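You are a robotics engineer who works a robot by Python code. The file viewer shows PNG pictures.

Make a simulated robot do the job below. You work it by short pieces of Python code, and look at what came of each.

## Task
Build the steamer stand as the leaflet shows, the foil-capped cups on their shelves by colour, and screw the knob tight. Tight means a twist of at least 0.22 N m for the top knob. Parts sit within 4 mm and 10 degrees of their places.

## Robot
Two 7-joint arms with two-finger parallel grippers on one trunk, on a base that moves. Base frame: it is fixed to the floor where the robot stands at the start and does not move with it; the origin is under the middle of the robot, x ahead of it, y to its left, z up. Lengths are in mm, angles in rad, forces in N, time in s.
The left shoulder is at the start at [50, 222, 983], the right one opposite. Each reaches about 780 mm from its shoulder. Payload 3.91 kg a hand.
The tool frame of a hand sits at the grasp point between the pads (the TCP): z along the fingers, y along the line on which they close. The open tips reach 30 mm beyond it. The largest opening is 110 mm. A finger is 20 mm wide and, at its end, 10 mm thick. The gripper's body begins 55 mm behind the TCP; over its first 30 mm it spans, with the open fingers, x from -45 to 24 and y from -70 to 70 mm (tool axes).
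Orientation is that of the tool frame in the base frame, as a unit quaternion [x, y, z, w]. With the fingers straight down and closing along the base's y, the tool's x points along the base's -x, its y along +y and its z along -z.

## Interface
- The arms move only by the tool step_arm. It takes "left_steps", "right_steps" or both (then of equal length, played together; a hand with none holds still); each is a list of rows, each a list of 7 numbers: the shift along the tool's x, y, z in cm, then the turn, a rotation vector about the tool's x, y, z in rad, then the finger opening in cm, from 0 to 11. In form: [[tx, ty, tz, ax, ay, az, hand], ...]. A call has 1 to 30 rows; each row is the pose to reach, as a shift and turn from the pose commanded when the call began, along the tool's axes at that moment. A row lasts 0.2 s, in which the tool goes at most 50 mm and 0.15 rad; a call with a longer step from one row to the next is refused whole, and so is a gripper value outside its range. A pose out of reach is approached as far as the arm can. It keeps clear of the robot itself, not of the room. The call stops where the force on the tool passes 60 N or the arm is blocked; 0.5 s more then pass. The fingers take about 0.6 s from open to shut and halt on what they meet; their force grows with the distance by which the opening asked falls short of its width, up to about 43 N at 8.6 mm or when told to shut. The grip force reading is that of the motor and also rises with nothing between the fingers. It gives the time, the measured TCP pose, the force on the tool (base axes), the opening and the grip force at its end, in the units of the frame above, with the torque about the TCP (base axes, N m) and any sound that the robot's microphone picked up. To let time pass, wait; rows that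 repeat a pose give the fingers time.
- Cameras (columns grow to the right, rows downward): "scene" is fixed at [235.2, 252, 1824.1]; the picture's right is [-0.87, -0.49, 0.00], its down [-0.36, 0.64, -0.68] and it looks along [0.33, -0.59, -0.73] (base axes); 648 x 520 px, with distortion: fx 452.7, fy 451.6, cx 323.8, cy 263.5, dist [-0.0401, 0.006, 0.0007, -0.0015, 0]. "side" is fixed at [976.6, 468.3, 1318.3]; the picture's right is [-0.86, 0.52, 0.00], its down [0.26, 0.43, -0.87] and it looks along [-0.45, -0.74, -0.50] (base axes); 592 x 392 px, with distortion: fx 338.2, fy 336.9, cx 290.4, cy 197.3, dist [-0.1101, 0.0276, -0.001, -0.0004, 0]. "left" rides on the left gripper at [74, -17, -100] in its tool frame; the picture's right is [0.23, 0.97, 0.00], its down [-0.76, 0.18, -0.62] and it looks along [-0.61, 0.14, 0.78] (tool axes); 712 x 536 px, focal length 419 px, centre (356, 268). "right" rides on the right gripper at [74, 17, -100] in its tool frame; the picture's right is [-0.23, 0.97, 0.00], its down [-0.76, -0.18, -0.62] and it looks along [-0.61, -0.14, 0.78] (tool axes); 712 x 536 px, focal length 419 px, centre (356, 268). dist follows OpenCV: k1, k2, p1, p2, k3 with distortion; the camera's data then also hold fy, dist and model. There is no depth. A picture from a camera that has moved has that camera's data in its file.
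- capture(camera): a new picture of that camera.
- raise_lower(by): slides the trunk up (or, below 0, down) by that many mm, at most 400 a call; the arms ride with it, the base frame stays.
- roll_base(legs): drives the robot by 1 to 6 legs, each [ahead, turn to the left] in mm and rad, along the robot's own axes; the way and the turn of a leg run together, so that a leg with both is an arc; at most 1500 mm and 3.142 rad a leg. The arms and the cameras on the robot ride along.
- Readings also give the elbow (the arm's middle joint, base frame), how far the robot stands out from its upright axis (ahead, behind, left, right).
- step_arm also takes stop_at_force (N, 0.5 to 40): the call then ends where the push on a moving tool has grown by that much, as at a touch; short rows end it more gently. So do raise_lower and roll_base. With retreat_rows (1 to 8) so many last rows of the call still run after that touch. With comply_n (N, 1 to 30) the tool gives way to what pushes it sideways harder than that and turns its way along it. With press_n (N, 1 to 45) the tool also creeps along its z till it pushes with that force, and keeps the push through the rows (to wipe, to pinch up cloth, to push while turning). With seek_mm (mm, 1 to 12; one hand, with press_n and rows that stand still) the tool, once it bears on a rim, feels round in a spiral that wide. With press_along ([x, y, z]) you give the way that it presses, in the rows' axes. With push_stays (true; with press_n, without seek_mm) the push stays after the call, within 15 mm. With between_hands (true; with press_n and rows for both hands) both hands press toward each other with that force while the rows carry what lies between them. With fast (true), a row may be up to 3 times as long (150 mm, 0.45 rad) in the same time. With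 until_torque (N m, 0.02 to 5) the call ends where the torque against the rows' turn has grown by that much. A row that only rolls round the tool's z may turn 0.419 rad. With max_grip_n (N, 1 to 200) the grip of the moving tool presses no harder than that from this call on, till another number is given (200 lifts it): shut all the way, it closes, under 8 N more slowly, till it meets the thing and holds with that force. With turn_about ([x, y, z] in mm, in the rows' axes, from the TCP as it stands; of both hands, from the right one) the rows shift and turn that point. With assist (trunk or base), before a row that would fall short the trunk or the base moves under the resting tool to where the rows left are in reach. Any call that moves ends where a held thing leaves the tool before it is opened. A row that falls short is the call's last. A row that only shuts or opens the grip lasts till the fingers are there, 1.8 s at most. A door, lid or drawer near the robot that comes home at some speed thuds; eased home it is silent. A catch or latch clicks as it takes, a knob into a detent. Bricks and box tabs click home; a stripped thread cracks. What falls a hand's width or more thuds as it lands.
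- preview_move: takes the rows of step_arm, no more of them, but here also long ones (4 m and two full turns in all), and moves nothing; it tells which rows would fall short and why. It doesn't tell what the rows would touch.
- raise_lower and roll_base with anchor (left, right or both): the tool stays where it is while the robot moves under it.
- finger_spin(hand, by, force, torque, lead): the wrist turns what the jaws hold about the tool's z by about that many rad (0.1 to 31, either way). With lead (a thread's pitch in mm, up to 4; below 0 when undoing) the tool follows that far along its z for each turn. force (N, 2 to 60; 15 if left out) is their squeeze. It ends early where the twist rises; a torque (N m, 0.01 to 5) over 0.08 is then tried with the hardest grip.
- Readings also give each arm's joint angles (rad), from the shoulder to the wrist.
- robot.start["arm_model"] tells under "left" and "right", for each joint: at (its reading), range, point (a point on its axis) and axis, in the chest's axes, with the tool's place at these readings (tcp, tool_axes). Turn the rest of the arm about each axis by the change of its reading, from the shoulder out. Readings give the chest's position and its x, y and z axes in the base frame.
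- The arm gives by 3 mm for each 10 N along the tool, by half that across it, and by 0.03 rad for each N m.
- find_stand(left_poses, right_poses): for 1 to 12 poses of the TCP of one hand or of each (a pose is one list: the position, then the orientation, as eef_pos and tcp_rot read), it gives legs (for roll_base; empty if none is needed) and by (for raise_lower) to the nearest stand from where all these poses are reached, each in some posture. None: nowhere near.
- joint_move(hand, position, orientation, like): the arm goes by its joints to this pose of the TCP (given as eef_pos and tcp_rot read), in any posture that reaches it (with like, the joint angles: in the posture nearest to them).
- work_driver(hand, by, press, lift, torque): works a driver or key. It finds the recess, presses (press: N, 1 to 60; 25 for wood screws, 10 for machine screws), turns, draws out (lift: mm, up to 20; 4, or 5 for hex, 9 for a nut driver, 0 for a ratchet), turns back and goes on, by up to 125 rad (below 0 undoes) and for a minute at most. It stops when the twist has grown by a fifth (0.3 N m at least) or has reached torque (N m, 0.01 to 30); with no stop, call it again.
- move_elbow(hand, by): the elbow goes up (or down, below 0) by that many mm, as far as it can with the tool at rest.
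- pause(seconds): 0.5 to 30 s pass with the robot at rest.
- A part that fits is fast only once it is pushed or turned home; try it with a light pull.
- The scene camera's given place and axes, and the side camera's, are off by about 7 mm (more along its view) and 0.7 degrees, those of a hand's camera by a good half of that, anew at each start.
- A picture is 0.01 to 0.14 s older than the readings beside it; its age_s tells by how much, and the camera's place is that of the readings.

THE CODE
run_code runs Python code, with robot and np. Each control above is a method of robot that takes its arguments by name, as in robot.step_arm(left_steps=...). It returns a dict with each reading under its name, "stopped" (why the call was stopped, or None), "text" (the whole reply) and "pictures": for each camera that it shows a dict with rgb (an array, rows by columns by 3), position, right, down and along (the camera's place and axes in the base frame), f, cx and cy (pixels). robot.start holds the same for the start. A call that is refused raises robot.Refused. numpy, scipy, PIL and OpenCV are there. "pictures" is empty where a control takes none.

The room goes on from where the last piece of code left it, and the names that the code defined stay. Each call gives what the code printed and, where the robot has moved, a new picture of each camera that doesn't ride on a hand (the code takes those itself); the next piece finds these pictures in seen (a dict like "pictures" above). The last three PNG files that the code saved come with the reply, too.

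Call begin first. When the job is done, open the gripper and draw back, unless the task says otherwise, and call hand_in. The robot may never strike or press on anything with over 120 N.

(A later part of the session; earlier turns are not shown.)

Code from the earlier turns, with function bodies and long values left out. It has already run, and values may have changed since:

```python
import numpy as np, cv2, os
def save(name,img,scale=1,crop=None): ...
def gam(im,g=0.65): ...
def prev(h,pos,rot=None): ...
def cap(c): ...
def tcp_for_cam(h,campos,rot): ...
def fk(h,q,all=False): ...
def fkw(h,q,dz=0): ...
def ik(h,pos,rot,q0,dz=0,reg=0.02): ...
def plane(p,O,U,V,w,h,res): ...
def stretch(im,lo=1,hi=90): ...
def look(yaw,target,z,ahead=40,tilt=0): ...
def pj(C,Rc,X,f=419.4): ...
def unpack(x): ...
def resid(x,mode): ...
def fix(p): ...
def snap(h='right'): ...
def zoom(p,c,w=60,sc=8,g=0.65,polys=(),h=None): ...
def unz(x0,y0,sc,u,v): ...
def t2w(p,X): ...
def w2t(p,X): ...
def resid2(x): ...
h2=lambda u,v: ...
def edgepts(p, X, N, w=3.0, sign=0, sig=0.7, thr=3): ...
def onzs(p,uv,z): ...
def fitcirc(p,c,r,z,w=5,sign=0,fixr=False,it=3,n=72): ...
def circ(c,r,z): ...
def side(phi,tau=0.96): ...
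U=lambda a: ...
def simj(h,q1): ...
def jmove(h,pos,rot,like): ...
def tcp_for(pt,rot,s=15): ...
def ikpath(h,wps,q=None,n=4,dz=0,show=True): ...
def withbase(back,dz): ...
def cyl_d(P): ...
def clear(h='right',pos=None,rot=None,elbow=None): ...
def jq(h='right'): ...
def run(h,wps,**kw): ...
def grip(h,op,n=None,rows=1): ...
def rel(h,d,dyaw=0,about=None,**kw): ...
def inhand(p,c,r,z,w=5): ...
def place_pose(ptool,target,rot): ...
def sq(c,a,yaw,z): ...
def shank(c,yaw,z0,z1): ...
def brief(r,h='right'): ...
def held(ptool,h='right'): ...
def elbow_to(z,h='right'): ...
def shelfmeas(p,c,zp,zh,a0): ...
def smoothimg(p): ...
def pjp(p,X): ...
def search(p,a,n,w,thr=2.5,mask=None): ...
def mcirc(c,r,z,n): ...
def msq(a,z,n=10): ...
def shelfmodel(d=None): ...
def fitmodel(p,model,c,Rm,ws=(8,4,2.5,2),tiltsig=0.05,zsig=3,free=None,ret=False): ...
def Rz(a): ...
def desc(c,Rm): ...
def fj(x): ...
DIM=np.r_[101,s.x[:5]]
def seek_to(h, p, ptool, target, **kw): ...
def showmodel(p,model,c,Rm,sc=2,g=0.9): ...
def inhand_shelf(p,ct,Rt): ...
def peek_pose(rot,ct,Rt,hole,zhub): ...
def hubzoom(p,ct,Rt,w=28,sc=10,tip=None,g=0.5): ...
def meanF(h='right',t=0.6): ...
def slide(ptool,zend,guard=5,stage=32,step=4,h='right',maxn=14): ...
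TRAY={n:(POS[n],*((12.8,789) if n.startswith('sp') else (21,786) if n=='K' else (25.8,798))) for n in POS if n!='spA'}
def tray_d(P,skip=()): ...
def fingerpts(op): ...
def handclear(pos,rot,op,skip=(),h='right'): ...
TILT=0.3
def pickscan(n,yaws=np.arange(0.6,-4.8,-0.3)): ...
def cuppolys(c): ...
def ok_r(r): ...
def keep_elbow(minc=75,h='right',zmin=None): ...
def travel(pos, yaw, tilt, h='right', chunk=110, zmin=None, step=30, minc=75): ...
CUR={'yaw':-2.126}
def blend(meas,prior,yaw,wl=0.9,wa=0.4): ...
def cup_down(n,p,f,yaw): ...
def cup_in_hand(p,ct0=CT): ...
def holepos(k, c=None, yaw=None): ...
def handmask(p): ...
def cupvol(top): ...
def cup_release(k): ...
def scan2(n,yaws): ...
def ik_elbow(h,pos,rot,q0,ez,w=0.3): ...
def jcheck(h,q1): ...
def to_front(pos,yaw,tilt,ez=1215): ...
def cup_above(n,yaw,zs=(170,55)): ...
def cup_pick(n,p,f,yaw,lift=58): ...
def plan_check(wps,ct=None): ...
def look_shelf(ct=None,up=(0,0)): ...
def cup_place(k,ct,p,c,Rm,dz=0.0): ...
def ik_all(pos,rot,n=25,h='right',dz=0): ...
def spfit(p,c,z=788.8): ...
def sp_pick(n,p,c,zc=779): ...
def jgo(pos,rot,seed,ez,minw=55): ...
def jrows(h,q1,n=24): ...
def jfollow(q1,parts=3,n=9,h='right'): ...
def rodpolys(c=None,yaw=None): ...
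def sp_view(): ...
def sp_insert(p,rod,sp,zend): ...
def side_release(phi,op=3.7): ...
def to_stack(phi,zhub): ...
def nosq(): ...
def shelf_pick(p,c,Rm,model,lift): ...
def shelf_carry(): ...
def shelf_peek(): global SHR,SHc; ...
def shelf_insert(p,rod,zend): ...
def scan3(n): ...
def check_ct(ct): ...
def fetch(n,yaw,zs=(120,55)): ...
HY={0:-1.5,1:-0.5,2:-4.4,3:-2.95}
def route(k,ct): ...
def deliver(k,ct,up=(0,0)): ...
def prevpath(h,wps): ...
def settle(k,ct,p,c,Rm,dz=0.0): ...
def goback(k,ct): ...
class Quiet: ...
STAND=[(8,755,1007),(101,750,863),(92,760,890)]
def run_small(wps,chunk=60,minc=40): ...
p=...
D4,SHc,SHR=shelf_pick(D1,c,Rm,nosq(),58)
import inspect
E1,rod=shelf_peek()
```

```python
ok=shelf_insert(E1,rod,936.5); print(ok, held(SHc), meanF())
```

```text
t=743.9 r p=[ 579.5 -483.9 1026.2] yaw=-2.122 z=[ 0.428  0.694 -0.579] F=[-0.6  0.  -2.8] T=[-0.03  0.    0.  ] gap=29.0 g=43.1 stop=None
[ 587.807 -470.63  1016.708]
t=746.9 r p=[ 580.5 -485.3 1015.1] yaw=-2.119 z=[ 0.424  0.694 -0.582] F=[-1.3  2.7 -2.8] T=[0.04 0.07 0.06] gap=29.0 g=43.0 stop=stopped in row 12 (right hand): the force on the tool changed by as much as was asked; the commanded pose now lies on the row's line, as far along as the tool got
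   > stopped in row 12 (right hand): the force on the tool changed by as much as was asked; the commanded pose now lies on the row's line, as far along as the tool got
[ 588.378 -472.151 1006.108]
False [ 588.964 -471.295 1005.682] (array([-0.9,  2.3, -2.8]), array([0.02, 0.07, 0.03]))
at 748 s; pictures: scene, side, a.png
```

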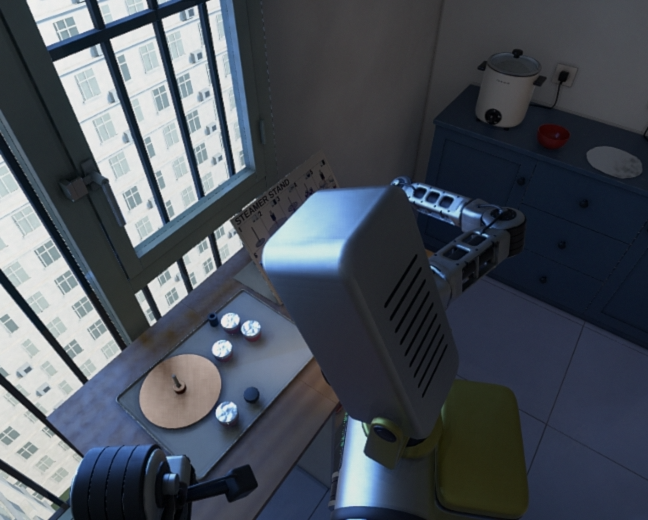

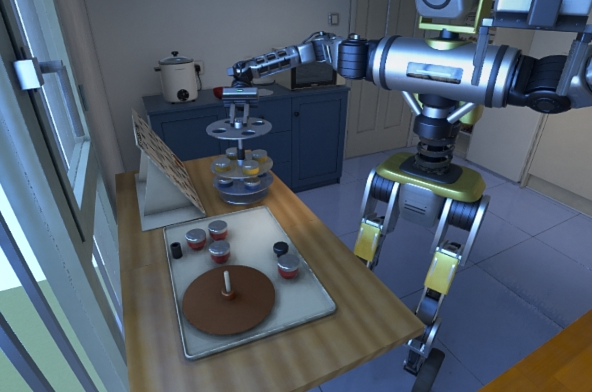

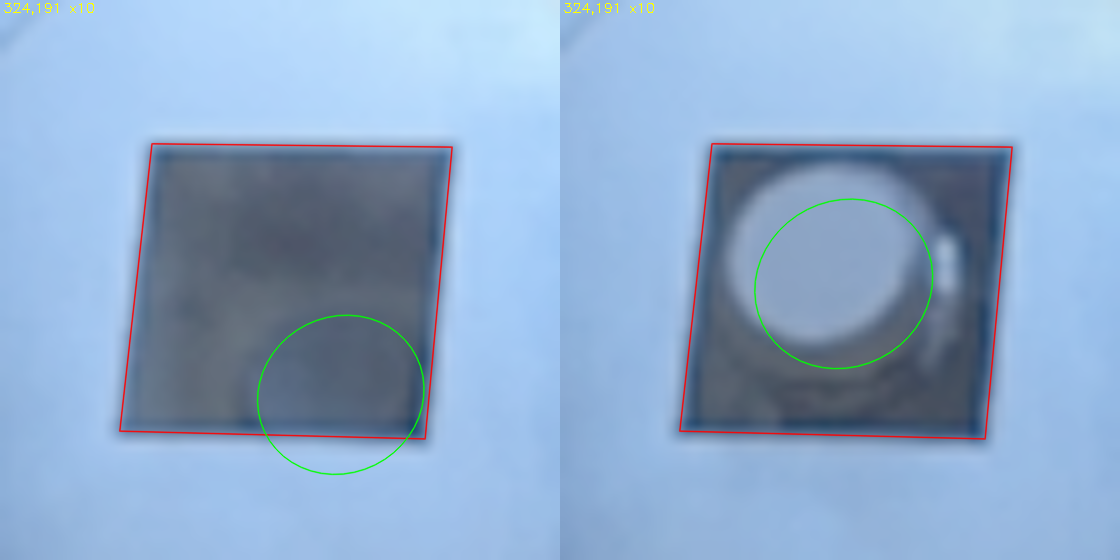

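```python
rel('right',[-0.25,0.55,0],q=True); print(meanF())
ok=slide(SHc,936.5); print(ok)
if ok:
    r=rel('right',[0,0,-20],step=1.5,ease=False,stop_at_force=5,q=True); print('top at',held(SHc), r['stopped'], meanF()); jq()
p=snap(); save('a.png',gam(p['rgb'],0.8))
```

```text
(array([-0.2,  1. , -3.4]), array([-0.01,  0.02, -0.03]))
  at [ 588.9 -470.2  974.2] F [-3.1 -0.4 -1.8] T [-0.02  0.05  0.04] elb [253.5, -496.6, 1187.9] 
  at [ 587.9 -470.8  946. ] F [-0.3 -0.4 -3.1] T [-0.04  0.02 -0.01] elb [257.2, -500.3, 1179.9] 
True
t=756.3 r p=[ 580.1 -485.3  945. ] yaw=-2.124 z=[ 0.428  0.693 -0.58 ] F=[-0.9 -0.6  0.5] T=[0.05 0.02 0.01] gap=29.0 g=43.8 stop=stopped in row 10 (right hand): the force on the tool changed by as much as was asked; the commanded pose now lies on the row's line, as far along as the tool got
   > stopped in row 10 (right hand): the force on the tool changed by as much as was asked; the commanded pose now lies on the row's line, as far along as the tool got
top at [ 588.64  -471.324  935.608] stopped in row 10 (right hand): the force on the tool changed by as much as was asked; the commanded pose now lies on the row's line, as far along as the tool got (array([ 0.2, -0.1, -0.3]), array([ 0.03,  0.01, -0.03]))
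  q [1.676, 2.311, -2.073, 1.548, -0.595, 1.196, -1.84] elbow [263.5, -499.5, 1176.2] cz 1203.8 {'body': 39, 'cam': 51, 'wrist': 54, 'fore': 121, 'upper': 283}
at 757 s; pictures: scene, side, a.png
```

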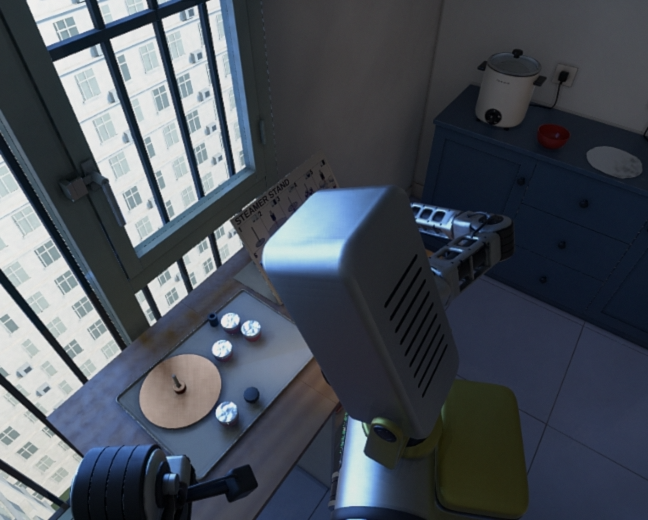

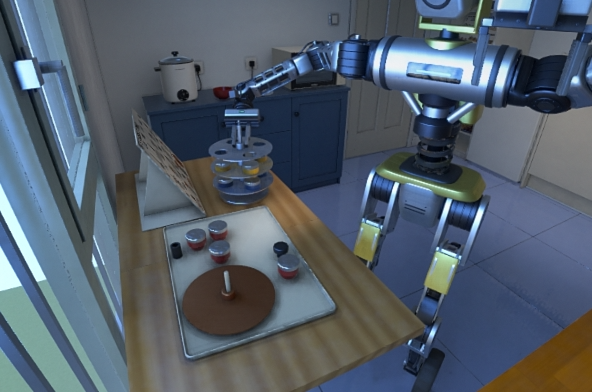

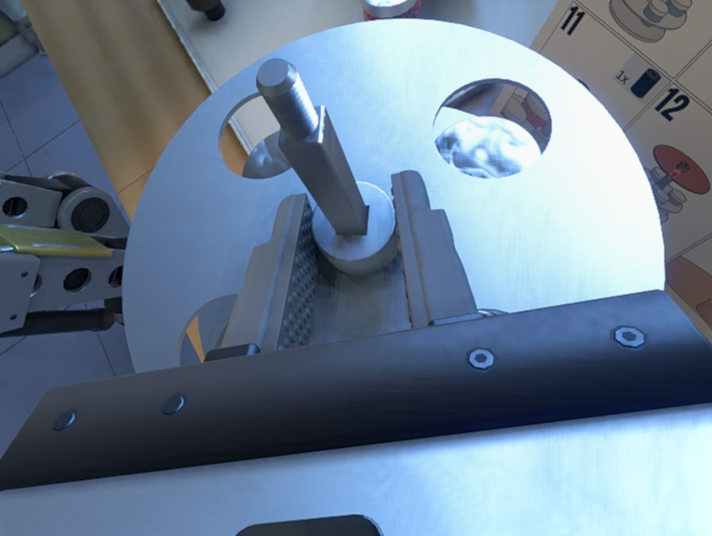

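```python
p=side_release(1.015,4.2)
cc,RR=fitmodel(p,nosq(),np.array([587.8,-471,936.3]),Rz(0.79))[:2]
print(cc,RR.as_rotvec())
save('a.png',showmodel(p,nosq(),cc,RR,sc=1.5) if False else gam(p['rgb'],0.8))
```

```text
t=757.8 r p=[ 580.1 -485.4  945. ] yaw=-2.124 z=[ 0.428  0.693 -0.58 ] F=[ 0.4 -0.6  0.1] T=[-0.01  0.01  0.01] gap=42.2 g=0.0 stop=None
  q [1.415, 2.412, -1.588, 1.543, -0.496, 1.48, -1.653] elbow [236.2, -493.0, 1237.4] cz 1203.8 {'body': 148, 'cam': 200, 'wrist': 164, 'fore': 237, 'upper': 312}
[ 587.03  -472.586  937.499] [0.005 0.001 0.789]
at 762 s; pictures: scene, side, a.png
```

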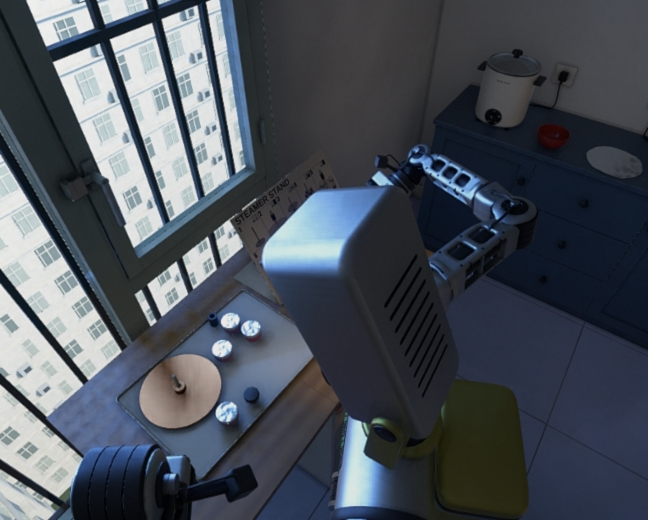

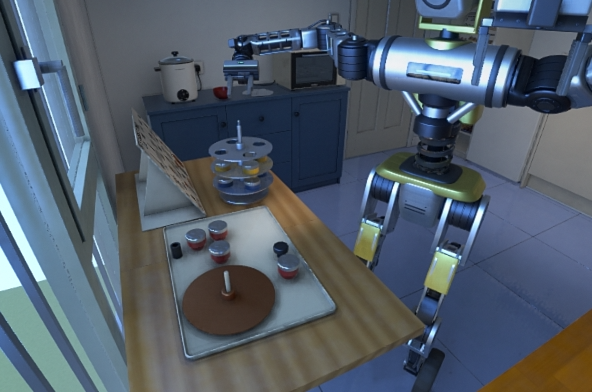

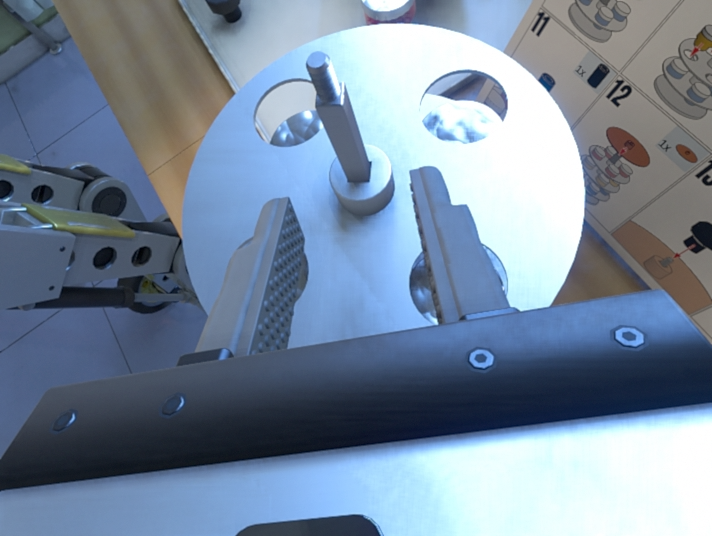

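```python
print(HY)
SHELF={'c':np.array([587.7,-471.2,936.5]),'yaw':0.791}; FILLED=[]
STAND[:]=[(8,755,1007),(101,750,920),(15,760,938)]
TRAY['stack']=(TRAY['stack'][0],102,766)
with Quiet():
    run('right',[([680,-340,1090],side(1.15)),([720,-240,1060],side(1.1,0.7))]); CUR['yaw']=-2.04; travel([680,-250,990],-2.25,TILT)
for n in ('R1','R2','R3','R4'): scan3(n)
```

```text
{0: -1.5, 1: -0.5, 2: -4.4, 3: -2.95}

min clearance 96
t=769.9 r p=[ 679.1 -250.   989.8] yaw=-2.252 z=[-0.187 -0.227 -0.956] F=[0.1 0.2 0.6] T=[0.01 0.02 0.  ] gap=50.0 g=0.1 stop=None
  q [1.063, 1.241, -1.086, 1.963, -1.67, 1.925, 0.148] elbow [547.9, -441.1, 1155.5] cz 1205.0 {'body': 169, 'cam': 249, 'wrist': 200, 'fore': 106, 'upper': 96}
R1 0.30:28/75/77/73 0.15:25/72/76/69 0.00:21/69/76/69 -0.15:20/65/79/71 -0.30:20/61/83/77 -0.45:16/57/88/86 -0.60:10/56/91/93 -2.25:6/56/79/143 -2.40:13/56/76/141 -2.55:17/56/75/133 -2.70:22/56/77/123 -2.85:23/56/76/113 -3.00:19/56/72/105 -3.15:18/56/66/99 -3.30:18/56/61/94 -3.45:19/56/60/91 -3.60:14/56/54/91 -3.75:9/56/40/93
R2 0.30:14/56/63/108 0.15:13/56/69/121 0.00:14/56/74/119 -0.15:17/56/74/118 -0.30:19/56/72/121 -0.45:14/56/73/127 -0.60:9/56/77/135 -2.25:8/56/90/189 -2.40:13/56/83/193 -2.55:13/56/78/190 -2.70:14/59/74/180 -2.85:15/63/72/171 -3.00:16/64/73/162 -3.15:19/64/75/154 -3.30:23/64/73/148 -3.45:21/64/64/143 -3.60:16/64/57/141 -3.75:10/64/55/141
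R3 0.30:14/56/148/159 0.15:12/56/155/157 0.00:10/56/156/159 -0.15:10/57/155/163 -0.30:10/60/155/170 -0.45:10/55/158/179 -0.60:10/48/163/183 -0.75:10/44/169/180 -0.90:11/44/177/180 -1.05:13/48/186/181 -1.20:16/41/192/184 -1.35:20/30/198/189 -1.50:26/24/203/196 -1.65:30/21/203/204 -1.80:35/23/193/214 -1.95:30/29/183/224 -2.10:25/38/174/231 -2.25:21/51/167/231 -2.40:17/59/161/223 -2.55:14/50/157/213 -2.70:11/45/155/204 -2.85:10/43/155/195 -3.00:10/46/157/189 -3.15:10/53/155/184 -3.30:10/56/149/181 -3.45:10/56/144/180 -3.60:10/56/140/181 -3.75:11/56/133/183 -3.90:13/56/120/178
R4 0.30:12/68/307/243 0.15:10/68/308/248 0.00:10/68/308/257 -0.15:10/69/309/264 -0.30:11/72/312/262 -0.45:10/76/316/261 -0.60:9/79/322/262 -0.75:10/82/330/264 -0.90:14/81/335/269 -1.05:19/76/340/275 -1.20:18/73/346/282 -1.35:17/73/351/291 -1.50:15/73/346/301 -1.65:14/70/339/311 -1.80:14/65/330/313 -1.95:15/59/323/306 -2.10:16/56/316/296 -2.25:19/56/312/286 -2.40:23/58/309/278 -2.55:22/46/308/271 -2.70:17/35/308/266 -2.85:12/29/308/263 -3.00:10/27/302/261 -3.15:9/30/297/261 -3.30:10/38/294/264 -3.45:11/48/291/261 -3.60:10/62/278/252 -3.75:10/67/268/245 -3.90:11/60/260/241
at 770 s; pictures: scene, side
```

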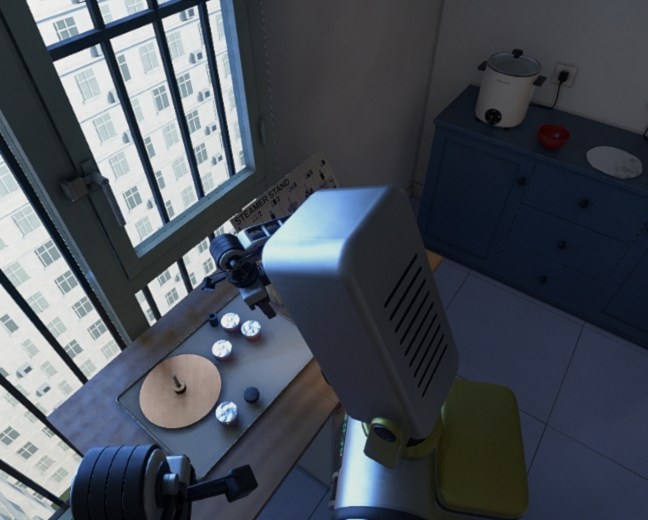

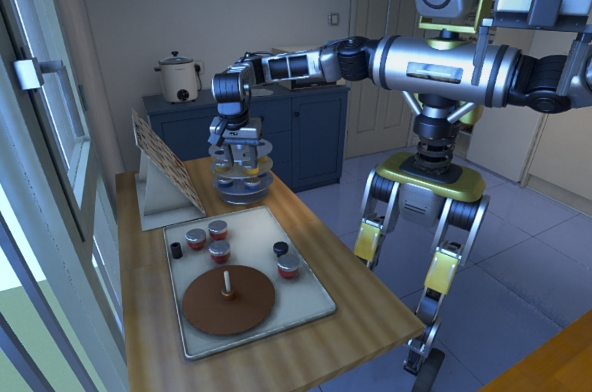

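```python
with Quiet():
    ct=fetch('R3',-1.85)
    p,c,Rm=deliver(0,ct,(0,0))
jq()
```

```text
seen (array([ 787.048, -178.202]), np.float64(25.369601473221653), 68) [ 786.5 -178.5]
  cup in tool [-3.68   0.378 13.53 ] (array([ 787.246, -178.851]), np.float64(25.390115210232434), 57)
  held cup [-2.69  0.19 11.97] 61 0.13
  F [ 0.6  0.  -1.8]
5 every row is in reach
  shelf c=[ 588.34 -472.38  935.96] yaw=0.7882 up=[ 0.001 -0.004] 133 0.19
min clearance 73
t=794.0 r p=[ 585.9 -399.4 1004.4] yaw=-1.500 z=[ 0.026 -0.297 -0.954] F=[ 1.  -0.3 -1.1] T=[-0.01 -0.02 -0.02] gap=49.9 g=11.6 stop=None
  q [1.51, 2.002, -1.609, 2.374, -1.862, 1.67, -0.92] elbow [354.7, -517.2, 1211.0] cz 1204.7 {'body': 73, 'cam': 149, 'wrist': 97, 'fore': 160, 'upper': 244}
  q [1.51, 2.002, -1.609, 2.374, -1.862, 1.67, -0.92] elbow [354.7, -517.2, 1211.0] cz 1204.7 {'body': 73, 'cam': 149, 'wrist': 97, 'fore': 160, 'upper': 244}
at 794 s; pictures: scene, side, a.png, b.png
```

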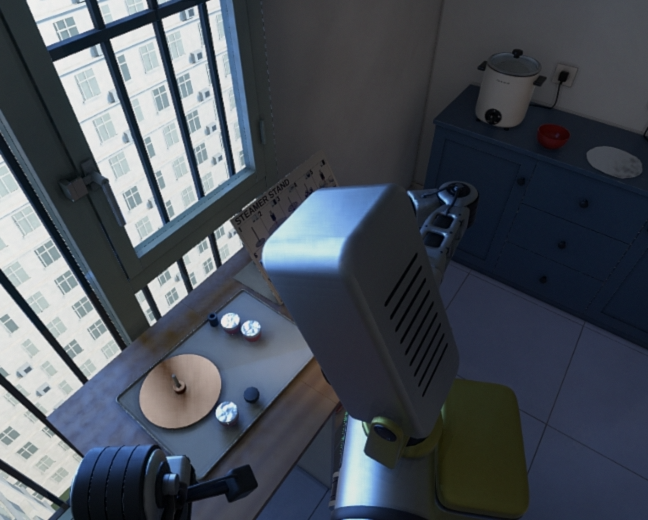

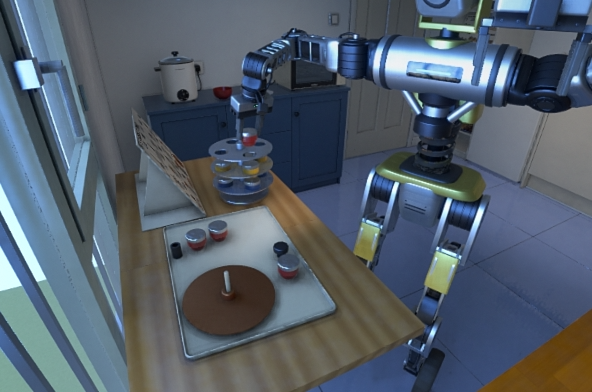

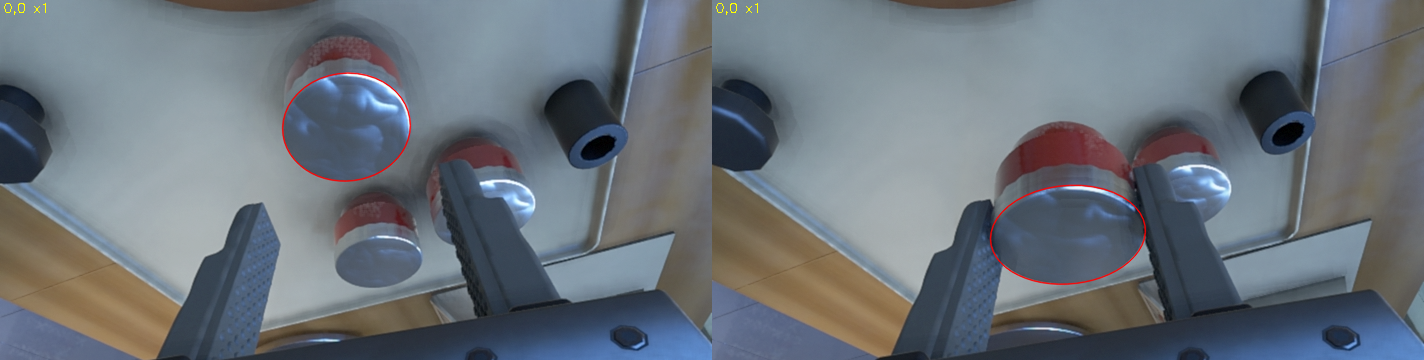

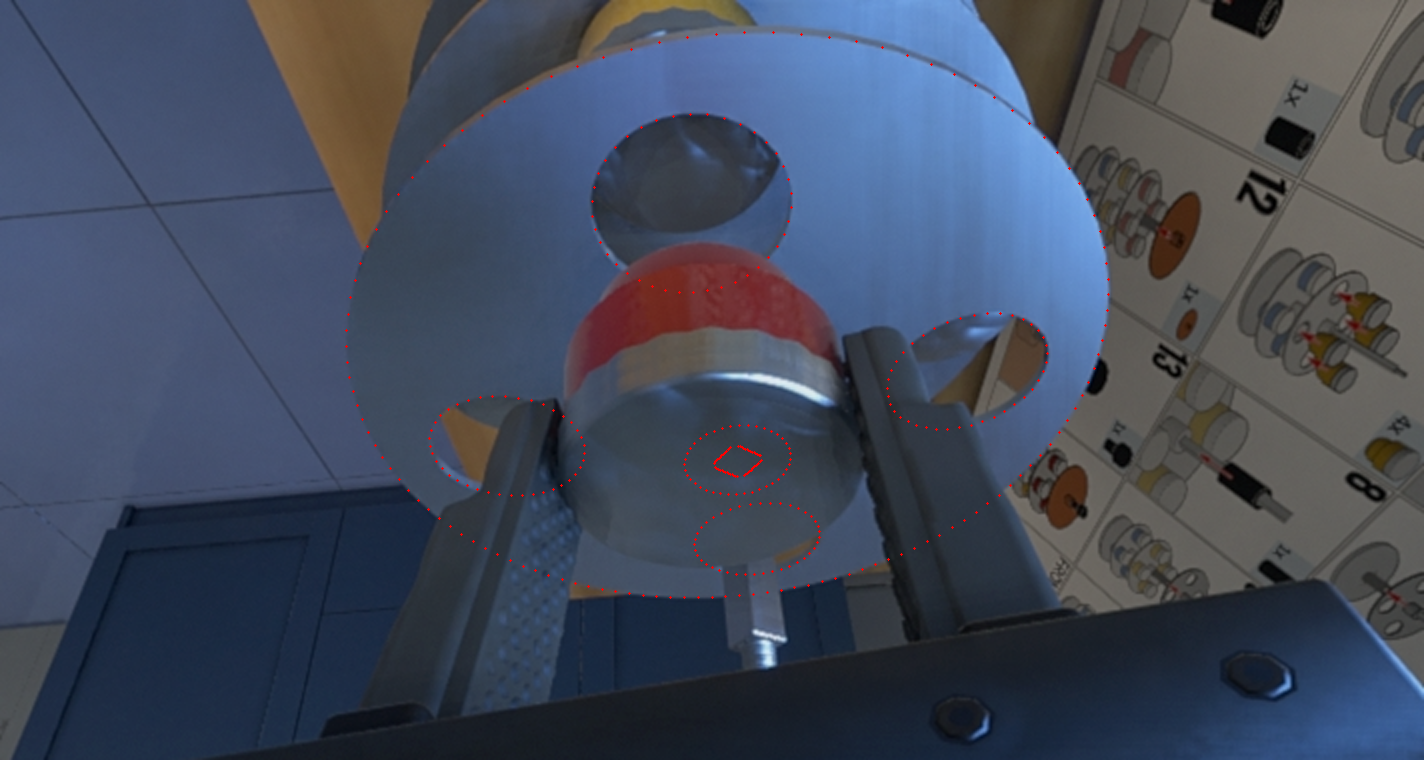

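```python
with Quiet():
    up=settle(0,ct,p,c,Rm,-1.2); print(up)
    goback(0,ct)
jq()
```

```text
to go [  0.957  -0.769 -51.944]
  stop? False [ 587.  -406.2  942.6] above plate 23.8 F [-0.5 -0.7  0.9]
  shelf c=[ 586.75 -470.83  937.12] yaw=0.7981 up=[-0.     0.056] 121 0.21
[-0.     0.056]
min clearance 38
t=806.4 r p=[ 639.1 -308.8 1025. ] yaw=-1.700 z=[-0.033 -0.292 -0.956] F=[-0.4 -0.2 -0.3] T=[ 0.01 -0.01  0.02] gap=61.6 g=0.0 stop=None
  q [1.497, 1.557, -1.499, 2.244, -1.696, 1.845, -0.417] elbow [481.9, -488.2, 1207.1] cz 1207.4 {'body': 151, 'cam': 210, 'wrist': 170, 'fore': 163, 'upper': 165}
  q [1.497, 1.557, -1.499, 2.244, -1.696, 1.845, -0.417] elbow [481.9, -488.2, 1207.1] cz 1207.4 {'body': 151, 'cam': 210, 'wrist': 170, 'fore': 163, 'upper': 165}
at 806 s; pictures: scene, side, c.png
```

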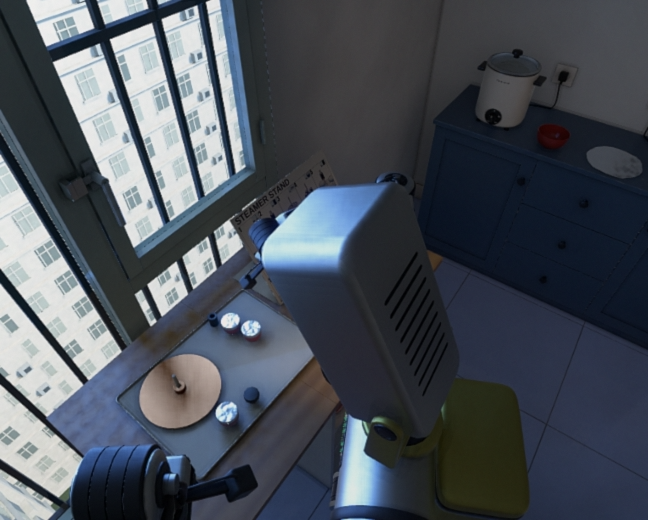

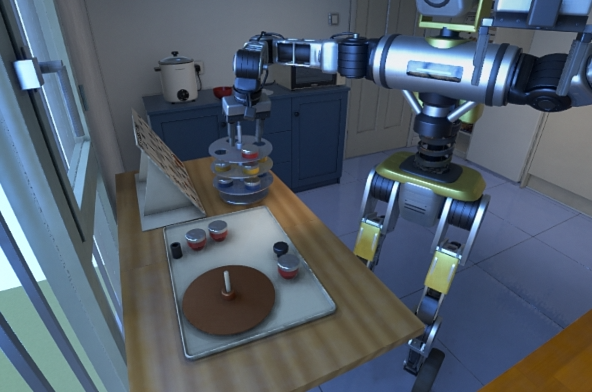

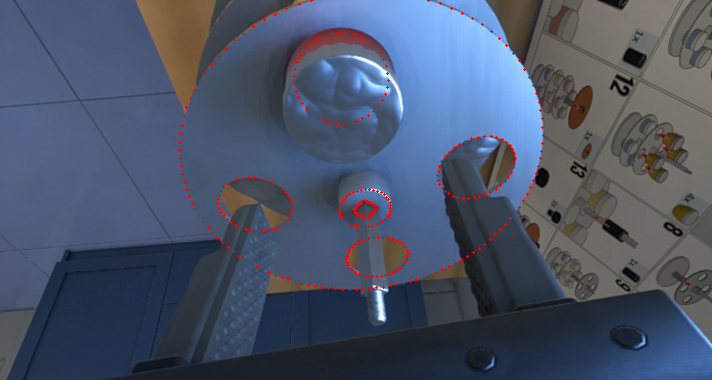

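```python
with Quiet():
    travel([700,-265,990],-2.3,TILT)
    ct=fetch('R1',-2.7)
W,tp=route(2,ct); plan_check(W,ct); jq()
```

```text
seen (array([ 758.682, -269.112]), np.float64(25.387584723895124), 58) [ 757.5 -267.7]
  cup in tool [-2.229  0.786 14.418] (array([ 757.836, -268.567]), np.float64(25.32982293451456), 50)
  held cup [ 0.02  0.56 11.13] 61 0.08
  F [ 0.4 -0.2 -1.3]
min clearance 94
t=819.6 r p=[ 764.6 -264.2  878. ] yaw=-2.699 z=[-0.265 -0.127 -0.956] F=[ 0.4 -0.2 -1.3] T=[ 0.   -0.03 -0.03] gap=50.5 g=12.3 stop=None
  q [1.234, 1.03, -1.593, 1.335, -1.604, 1.518, 0.222] elbow [592.2, -393.8, 1157.6] cz 1215.7 {'body': 126, 'cam': 219, 'wrist': 164, 'fore': 117, 'upper': 107}
   [ 690. -330. 1026.] -2.4 finger/tray,body/tray,leaf,stand,cup [ 55. 126.  96.  79.  28.]
   [ 695. -400. 1026.] -2.7 finger/tray,body/tray,leaf,stand,cup [229. 278. 122.  55.  26.]
   [ 685. -480. 1026.] -3.2 finger/tray,body/tray,leaf,stand,cup [248. 291. 113.  48.  23.]
   [ 660. -555. 1026.] -3.9 finger/tray,body/tray,leaf,stand,cup [281. 313. 114.  47.  23.]
   [ 590. -539. 1023.] -4.4 finger/tray,body/tray,leaf,stand,cup [338. 375. 153.  40.  20.]
8 every row is in reach
  q [1.234, 1.03, -1.593, 1.335, -1.604, 1.518, 0.222] elbow [592.2, -393.8, 1157.6] cz 1215.7 {'body': 126, 'cam': 219, 'wrist': 164, 'fore': 117, 'upper': 107}
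at 820 s; pictures: scene, side, a.png
```

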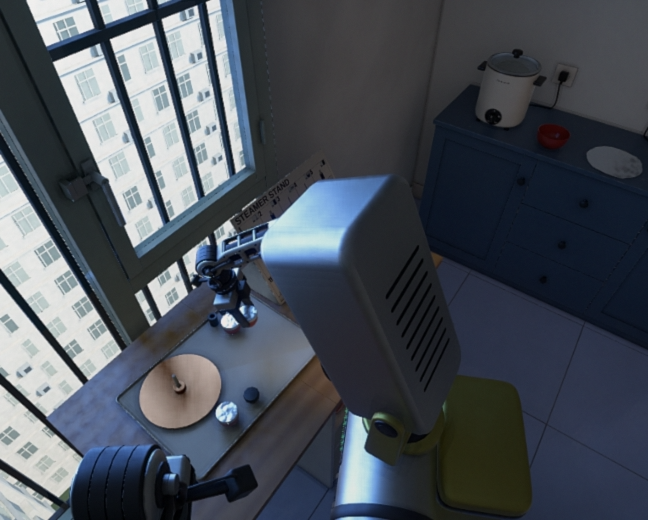

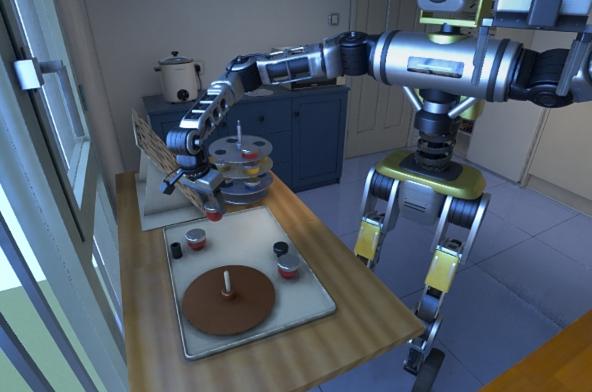

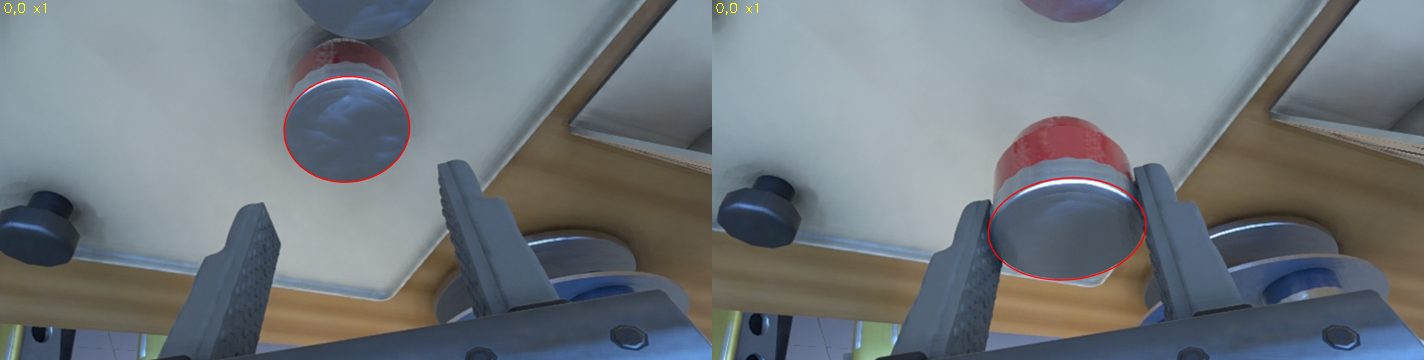

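```python
with Quiet():
    p,c,Rm=deliver(2,ct,up)
jq()
```

```text
9 every row is in reach
  shelf c=[ 587.69 -470.63  936.74] yaw=0.7968 up=[-0.003  0.061] 128 0.15
min clearance 71
t=833.4 r p=[ 590.2 -538.  1006.2] yaw=1.886 z=[-0.093  0.28  -0.956] F=[ 0.6 -0.8 -1.2] T=[-0.06  0.01  0.02] gap=50.5 g=11.4 stop=None
  q [1.396, 2.079, -1.588, 1.538, -1.222, 1.555, 1.035] elbow [333.9, -516.7, 1230.8] cz 1212.5 {'body': 71, 'cam': 128, 'wrist': 95, 'fore': 164, 'upper': 262}
  q [1.396, 2.079, -1.588, 1.538, -1.222, 1.555, 1.035] elbow [333.9, -516.7, 1230.8] cz 1212.5 {'body': 71, 'cam': 128, 'wrist': 95, 'fore': 164, 'upper': 262}
at 833 s; pictures: scene, side, b.png
```

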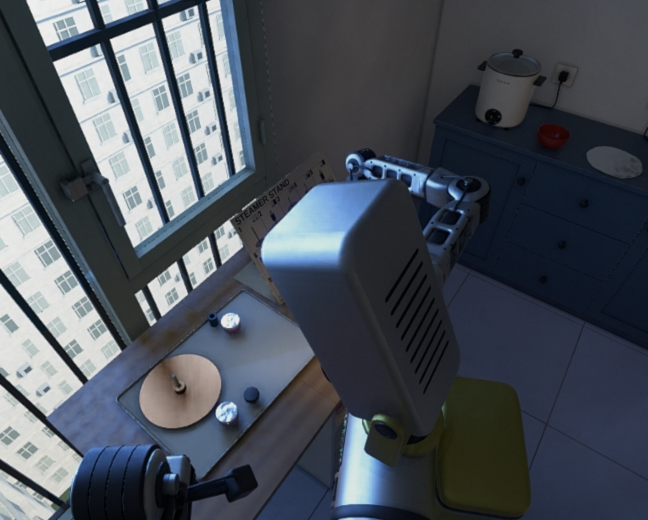

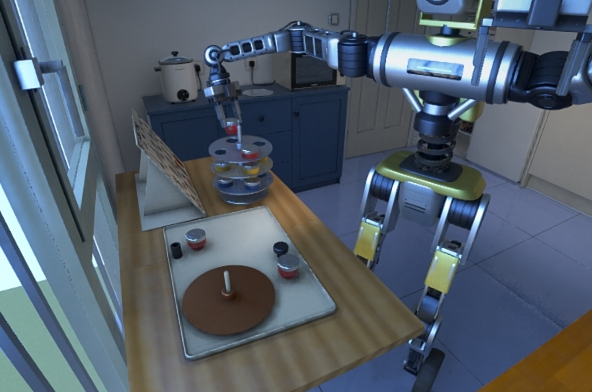

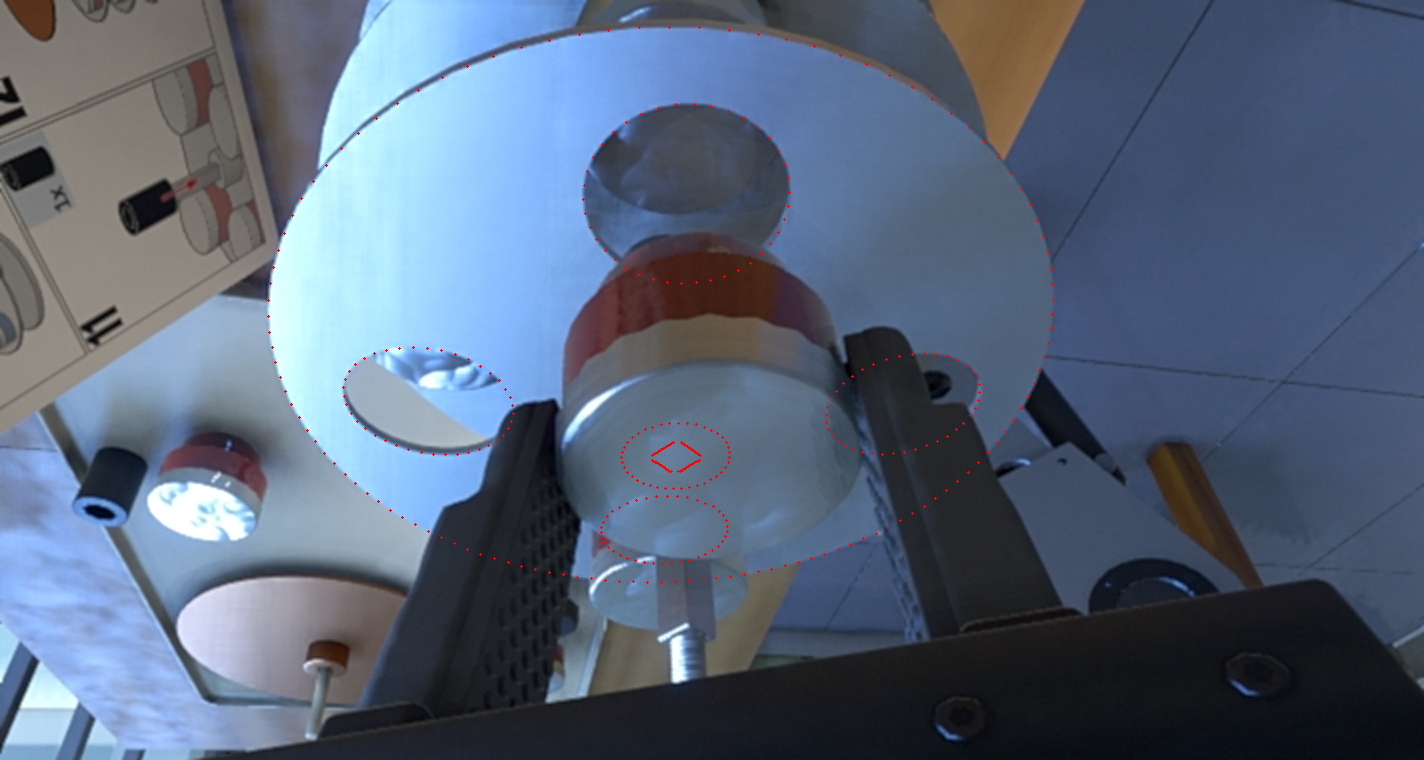

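```python
with Quiet():
    up=settle(2,ct,p,c,Rm,0); print(up)
    goback(2,ct)
jq(); scan3('R2'); scan3('R4')
```

```text
to go [  0.277  -1.25  -50.885]
t=836.5 r p=[ 591.2 -541.1  968.8] yaw=1.884 z=[-0.09   0.273 -0.958] F=[ 0.5 -2.7 -0.7] T=[-0.15 -0.04 -0.01] gap=50.5 g=12.2 stop=stopped in row 6 (right hand): the force on the tool changed by as much as was asked; the commanded pose now lies on the row's line, as far along as the tool got
   > stopped in row 6 (right hand): the force on the tool changed by as much as was asked; the commanded pose now lies on the row's line, as far along as the tool got

Traceback (most recent call last):
  File "code108", line 2, in <module>
    up=settle(2,ct,p,c,Rm,0); print(up)
  File "code86", line 4, in settle
    r,top=cup_place(k,ct,p,c,Rm,dz); assert top[2]-holepos(k)[2]<30.5
          ~~~~~~~~~^^^^^^^^^^^^^^^^
  File "code62", line 5, in cup_place
    r=rel('right',[0,0,-17],step=3,ease=False,stop_at_force=3.5,q=True); assert ok_r(r),r['text']
                                                                                ~~~~^^^
AssertionError: time_s: 836.5
left_eef_pos: [428.6, 229.6, 1253.2]
left_tcp_rot: [-0.298, 0.954, 0.001, -0.002]
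left_contact_force: [-0.3, 0.8, -0.2]
left_wrist_torque: [0.0, -0.02, 0.01]
left_finger_gap: 109.9
left_grasp_force: 0.0
left_joint angles: [2.299, 0.881, -1.487, 2.103, -0.813, 1.857, -1.532]
left_elbow: [274.3, 452.3, 1349.2]
right_eef_pos: [591.2, -541.1, 968.8]
right_tcp_rot: [0.8, -0.582, -0.118, -0.085]
right_contact_force: [0.5, -2.7, -0.7]
right_wrist_torque: [-0.15, -0.04, -0.01]
right_finger_gap: 50.5
right_grasp_force: 12.2
right_joint angles: [1.388, 2.047, -1.705, 1.511, -1.211, 1.435, 0.998]
right_elbow: [341.2, -518.2, 1229.0]
right joints allow a turn about the tool's z of: [2.094, -4.014]
trunk travel left (down, up): [-454.0, 29.0]
robot x, y, heading: [233.8, -30.8, 0.355]
stands out: [321.0, 293.0, 499.0, 733.0]
chest position: [233.6, -28.0, 1212.5]
chest axes: [[0.939, 0.344, 0.0], [-0.344, 0.939, 0.0004], [0.0001, -0.0004, 1.0]]
stopped in row 6 (right hand): the force on the tool changed by as much as was asked; the commanded pose now lies on the row's line, as far along as the tool got
at 836 s; pictures: scene, side
```

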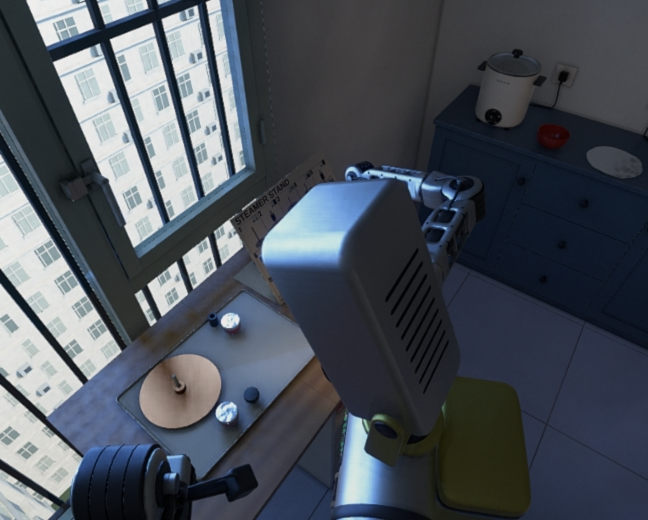

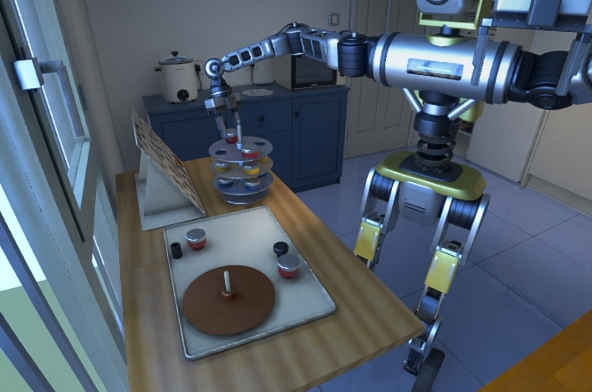

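```python
print(meanF(), held(ct))
p2,c2,R2=look_shelf(ct,up); save('b.png',showmodel(p2,shelfmodel(),c2,R2))
ct2=cup_in_hand(p2); print(ct,ct2,t2w(p2,ct2))
hp=c2+R2.apply(DIM[2]*U(np.pi/4+2*np.pi/2)+[0,0,-DIM[3]]); print('hole',hp)
```

```text
(array([ 0. , -2.9, -1. ]), array([-0.19, -0.01,  0.01])) [ 589.511 -537.797  958.343]
  shelf c=[ 588.18 -471.62  935.78] yaw=0.7978 up=[0.001 0.024] 102 0.15
  held cup [-6.58  0.07 13.13] 3 0.85
[ 0.021  0.561 11.131] [-6.581  0.068 13.13 ] [ 588.068 -532.144  958.171]
hole [ 588.981 -537.37   919.669]
at 837 s; pictures: scene, side, b.png
```

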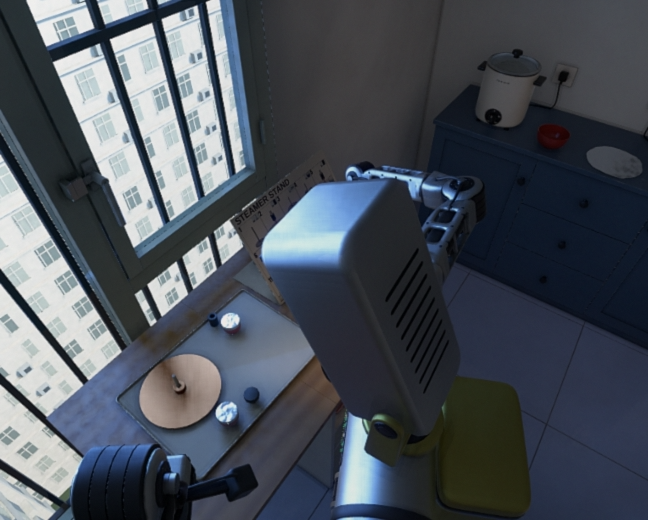

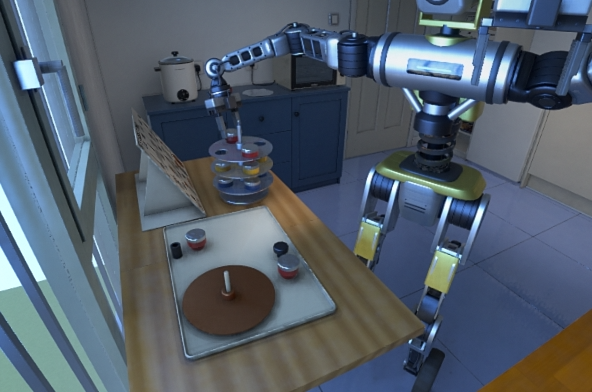

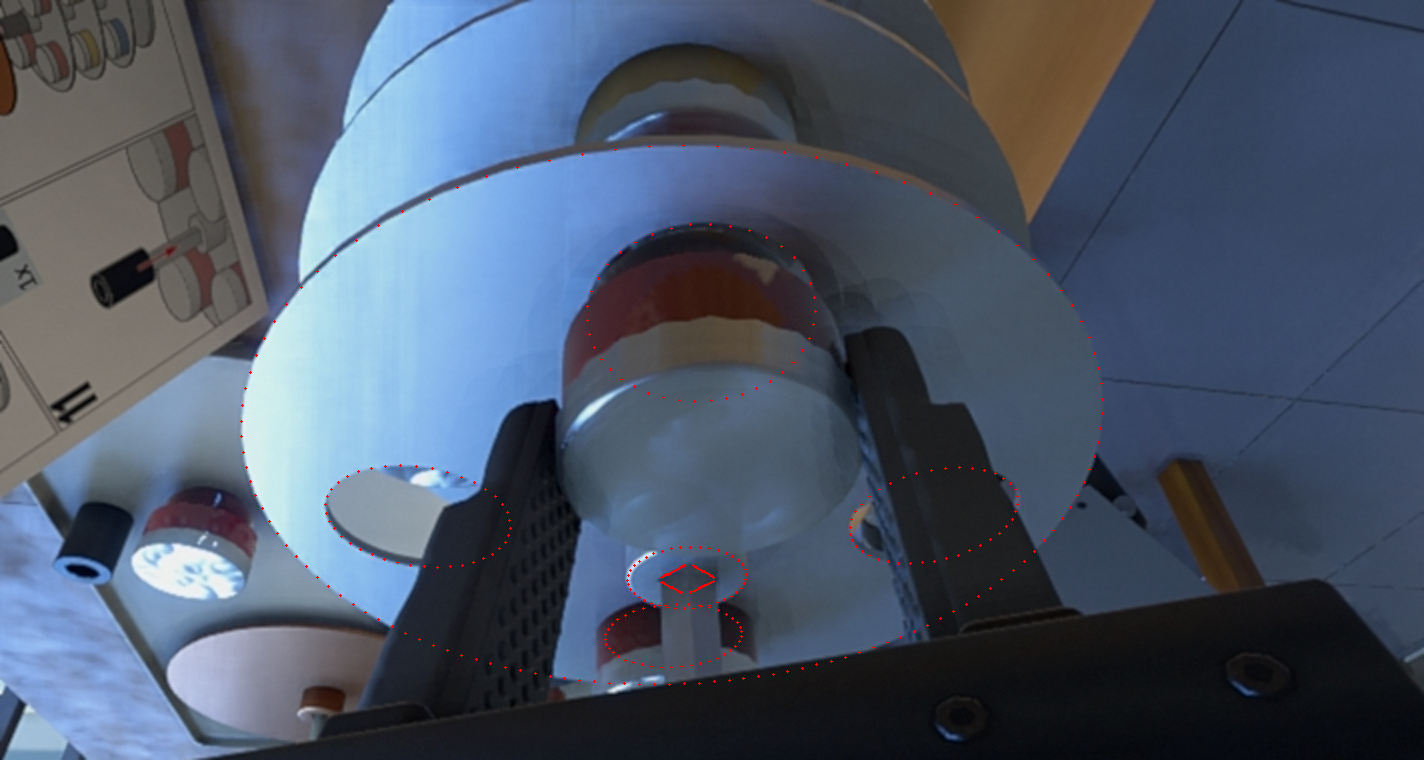

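```python
ct_b=np.array([-2.2,0.6,14.2]); print(held(ct_b))
r=rel('right',[0,-2.0,0],q=True); print(meanF(),held(ct_b))
p2,c2,R2=look_shelf(ct_b,(0,0.04))
hp=c2+R2.apply(DIM[2]*U(np.pi/4+2*np.pi/2)+[0,0,-DIM[3]]); print('hole',hp,t2w(p2,ct_b))
save('b.png',showmodel(p2,shelfmodel(),c2,R2))
```

```text
[ 588.554 -534.934  956.054]
(array([ 0.2, -0.6, -1.1]), array([-0.01,  0.  ,  0.03])) [ 588.665 -535.377  956.377]
  shelf c=[ 587.53 -471.69  935.88] yaw=0.7960 up=[-0.005  0.036] 99 0.14
hole [ 588.318 -537.621  920.539] [ 588.165 -536.476  956.258]
at 838 s; pictures: scene, side, b.png
```

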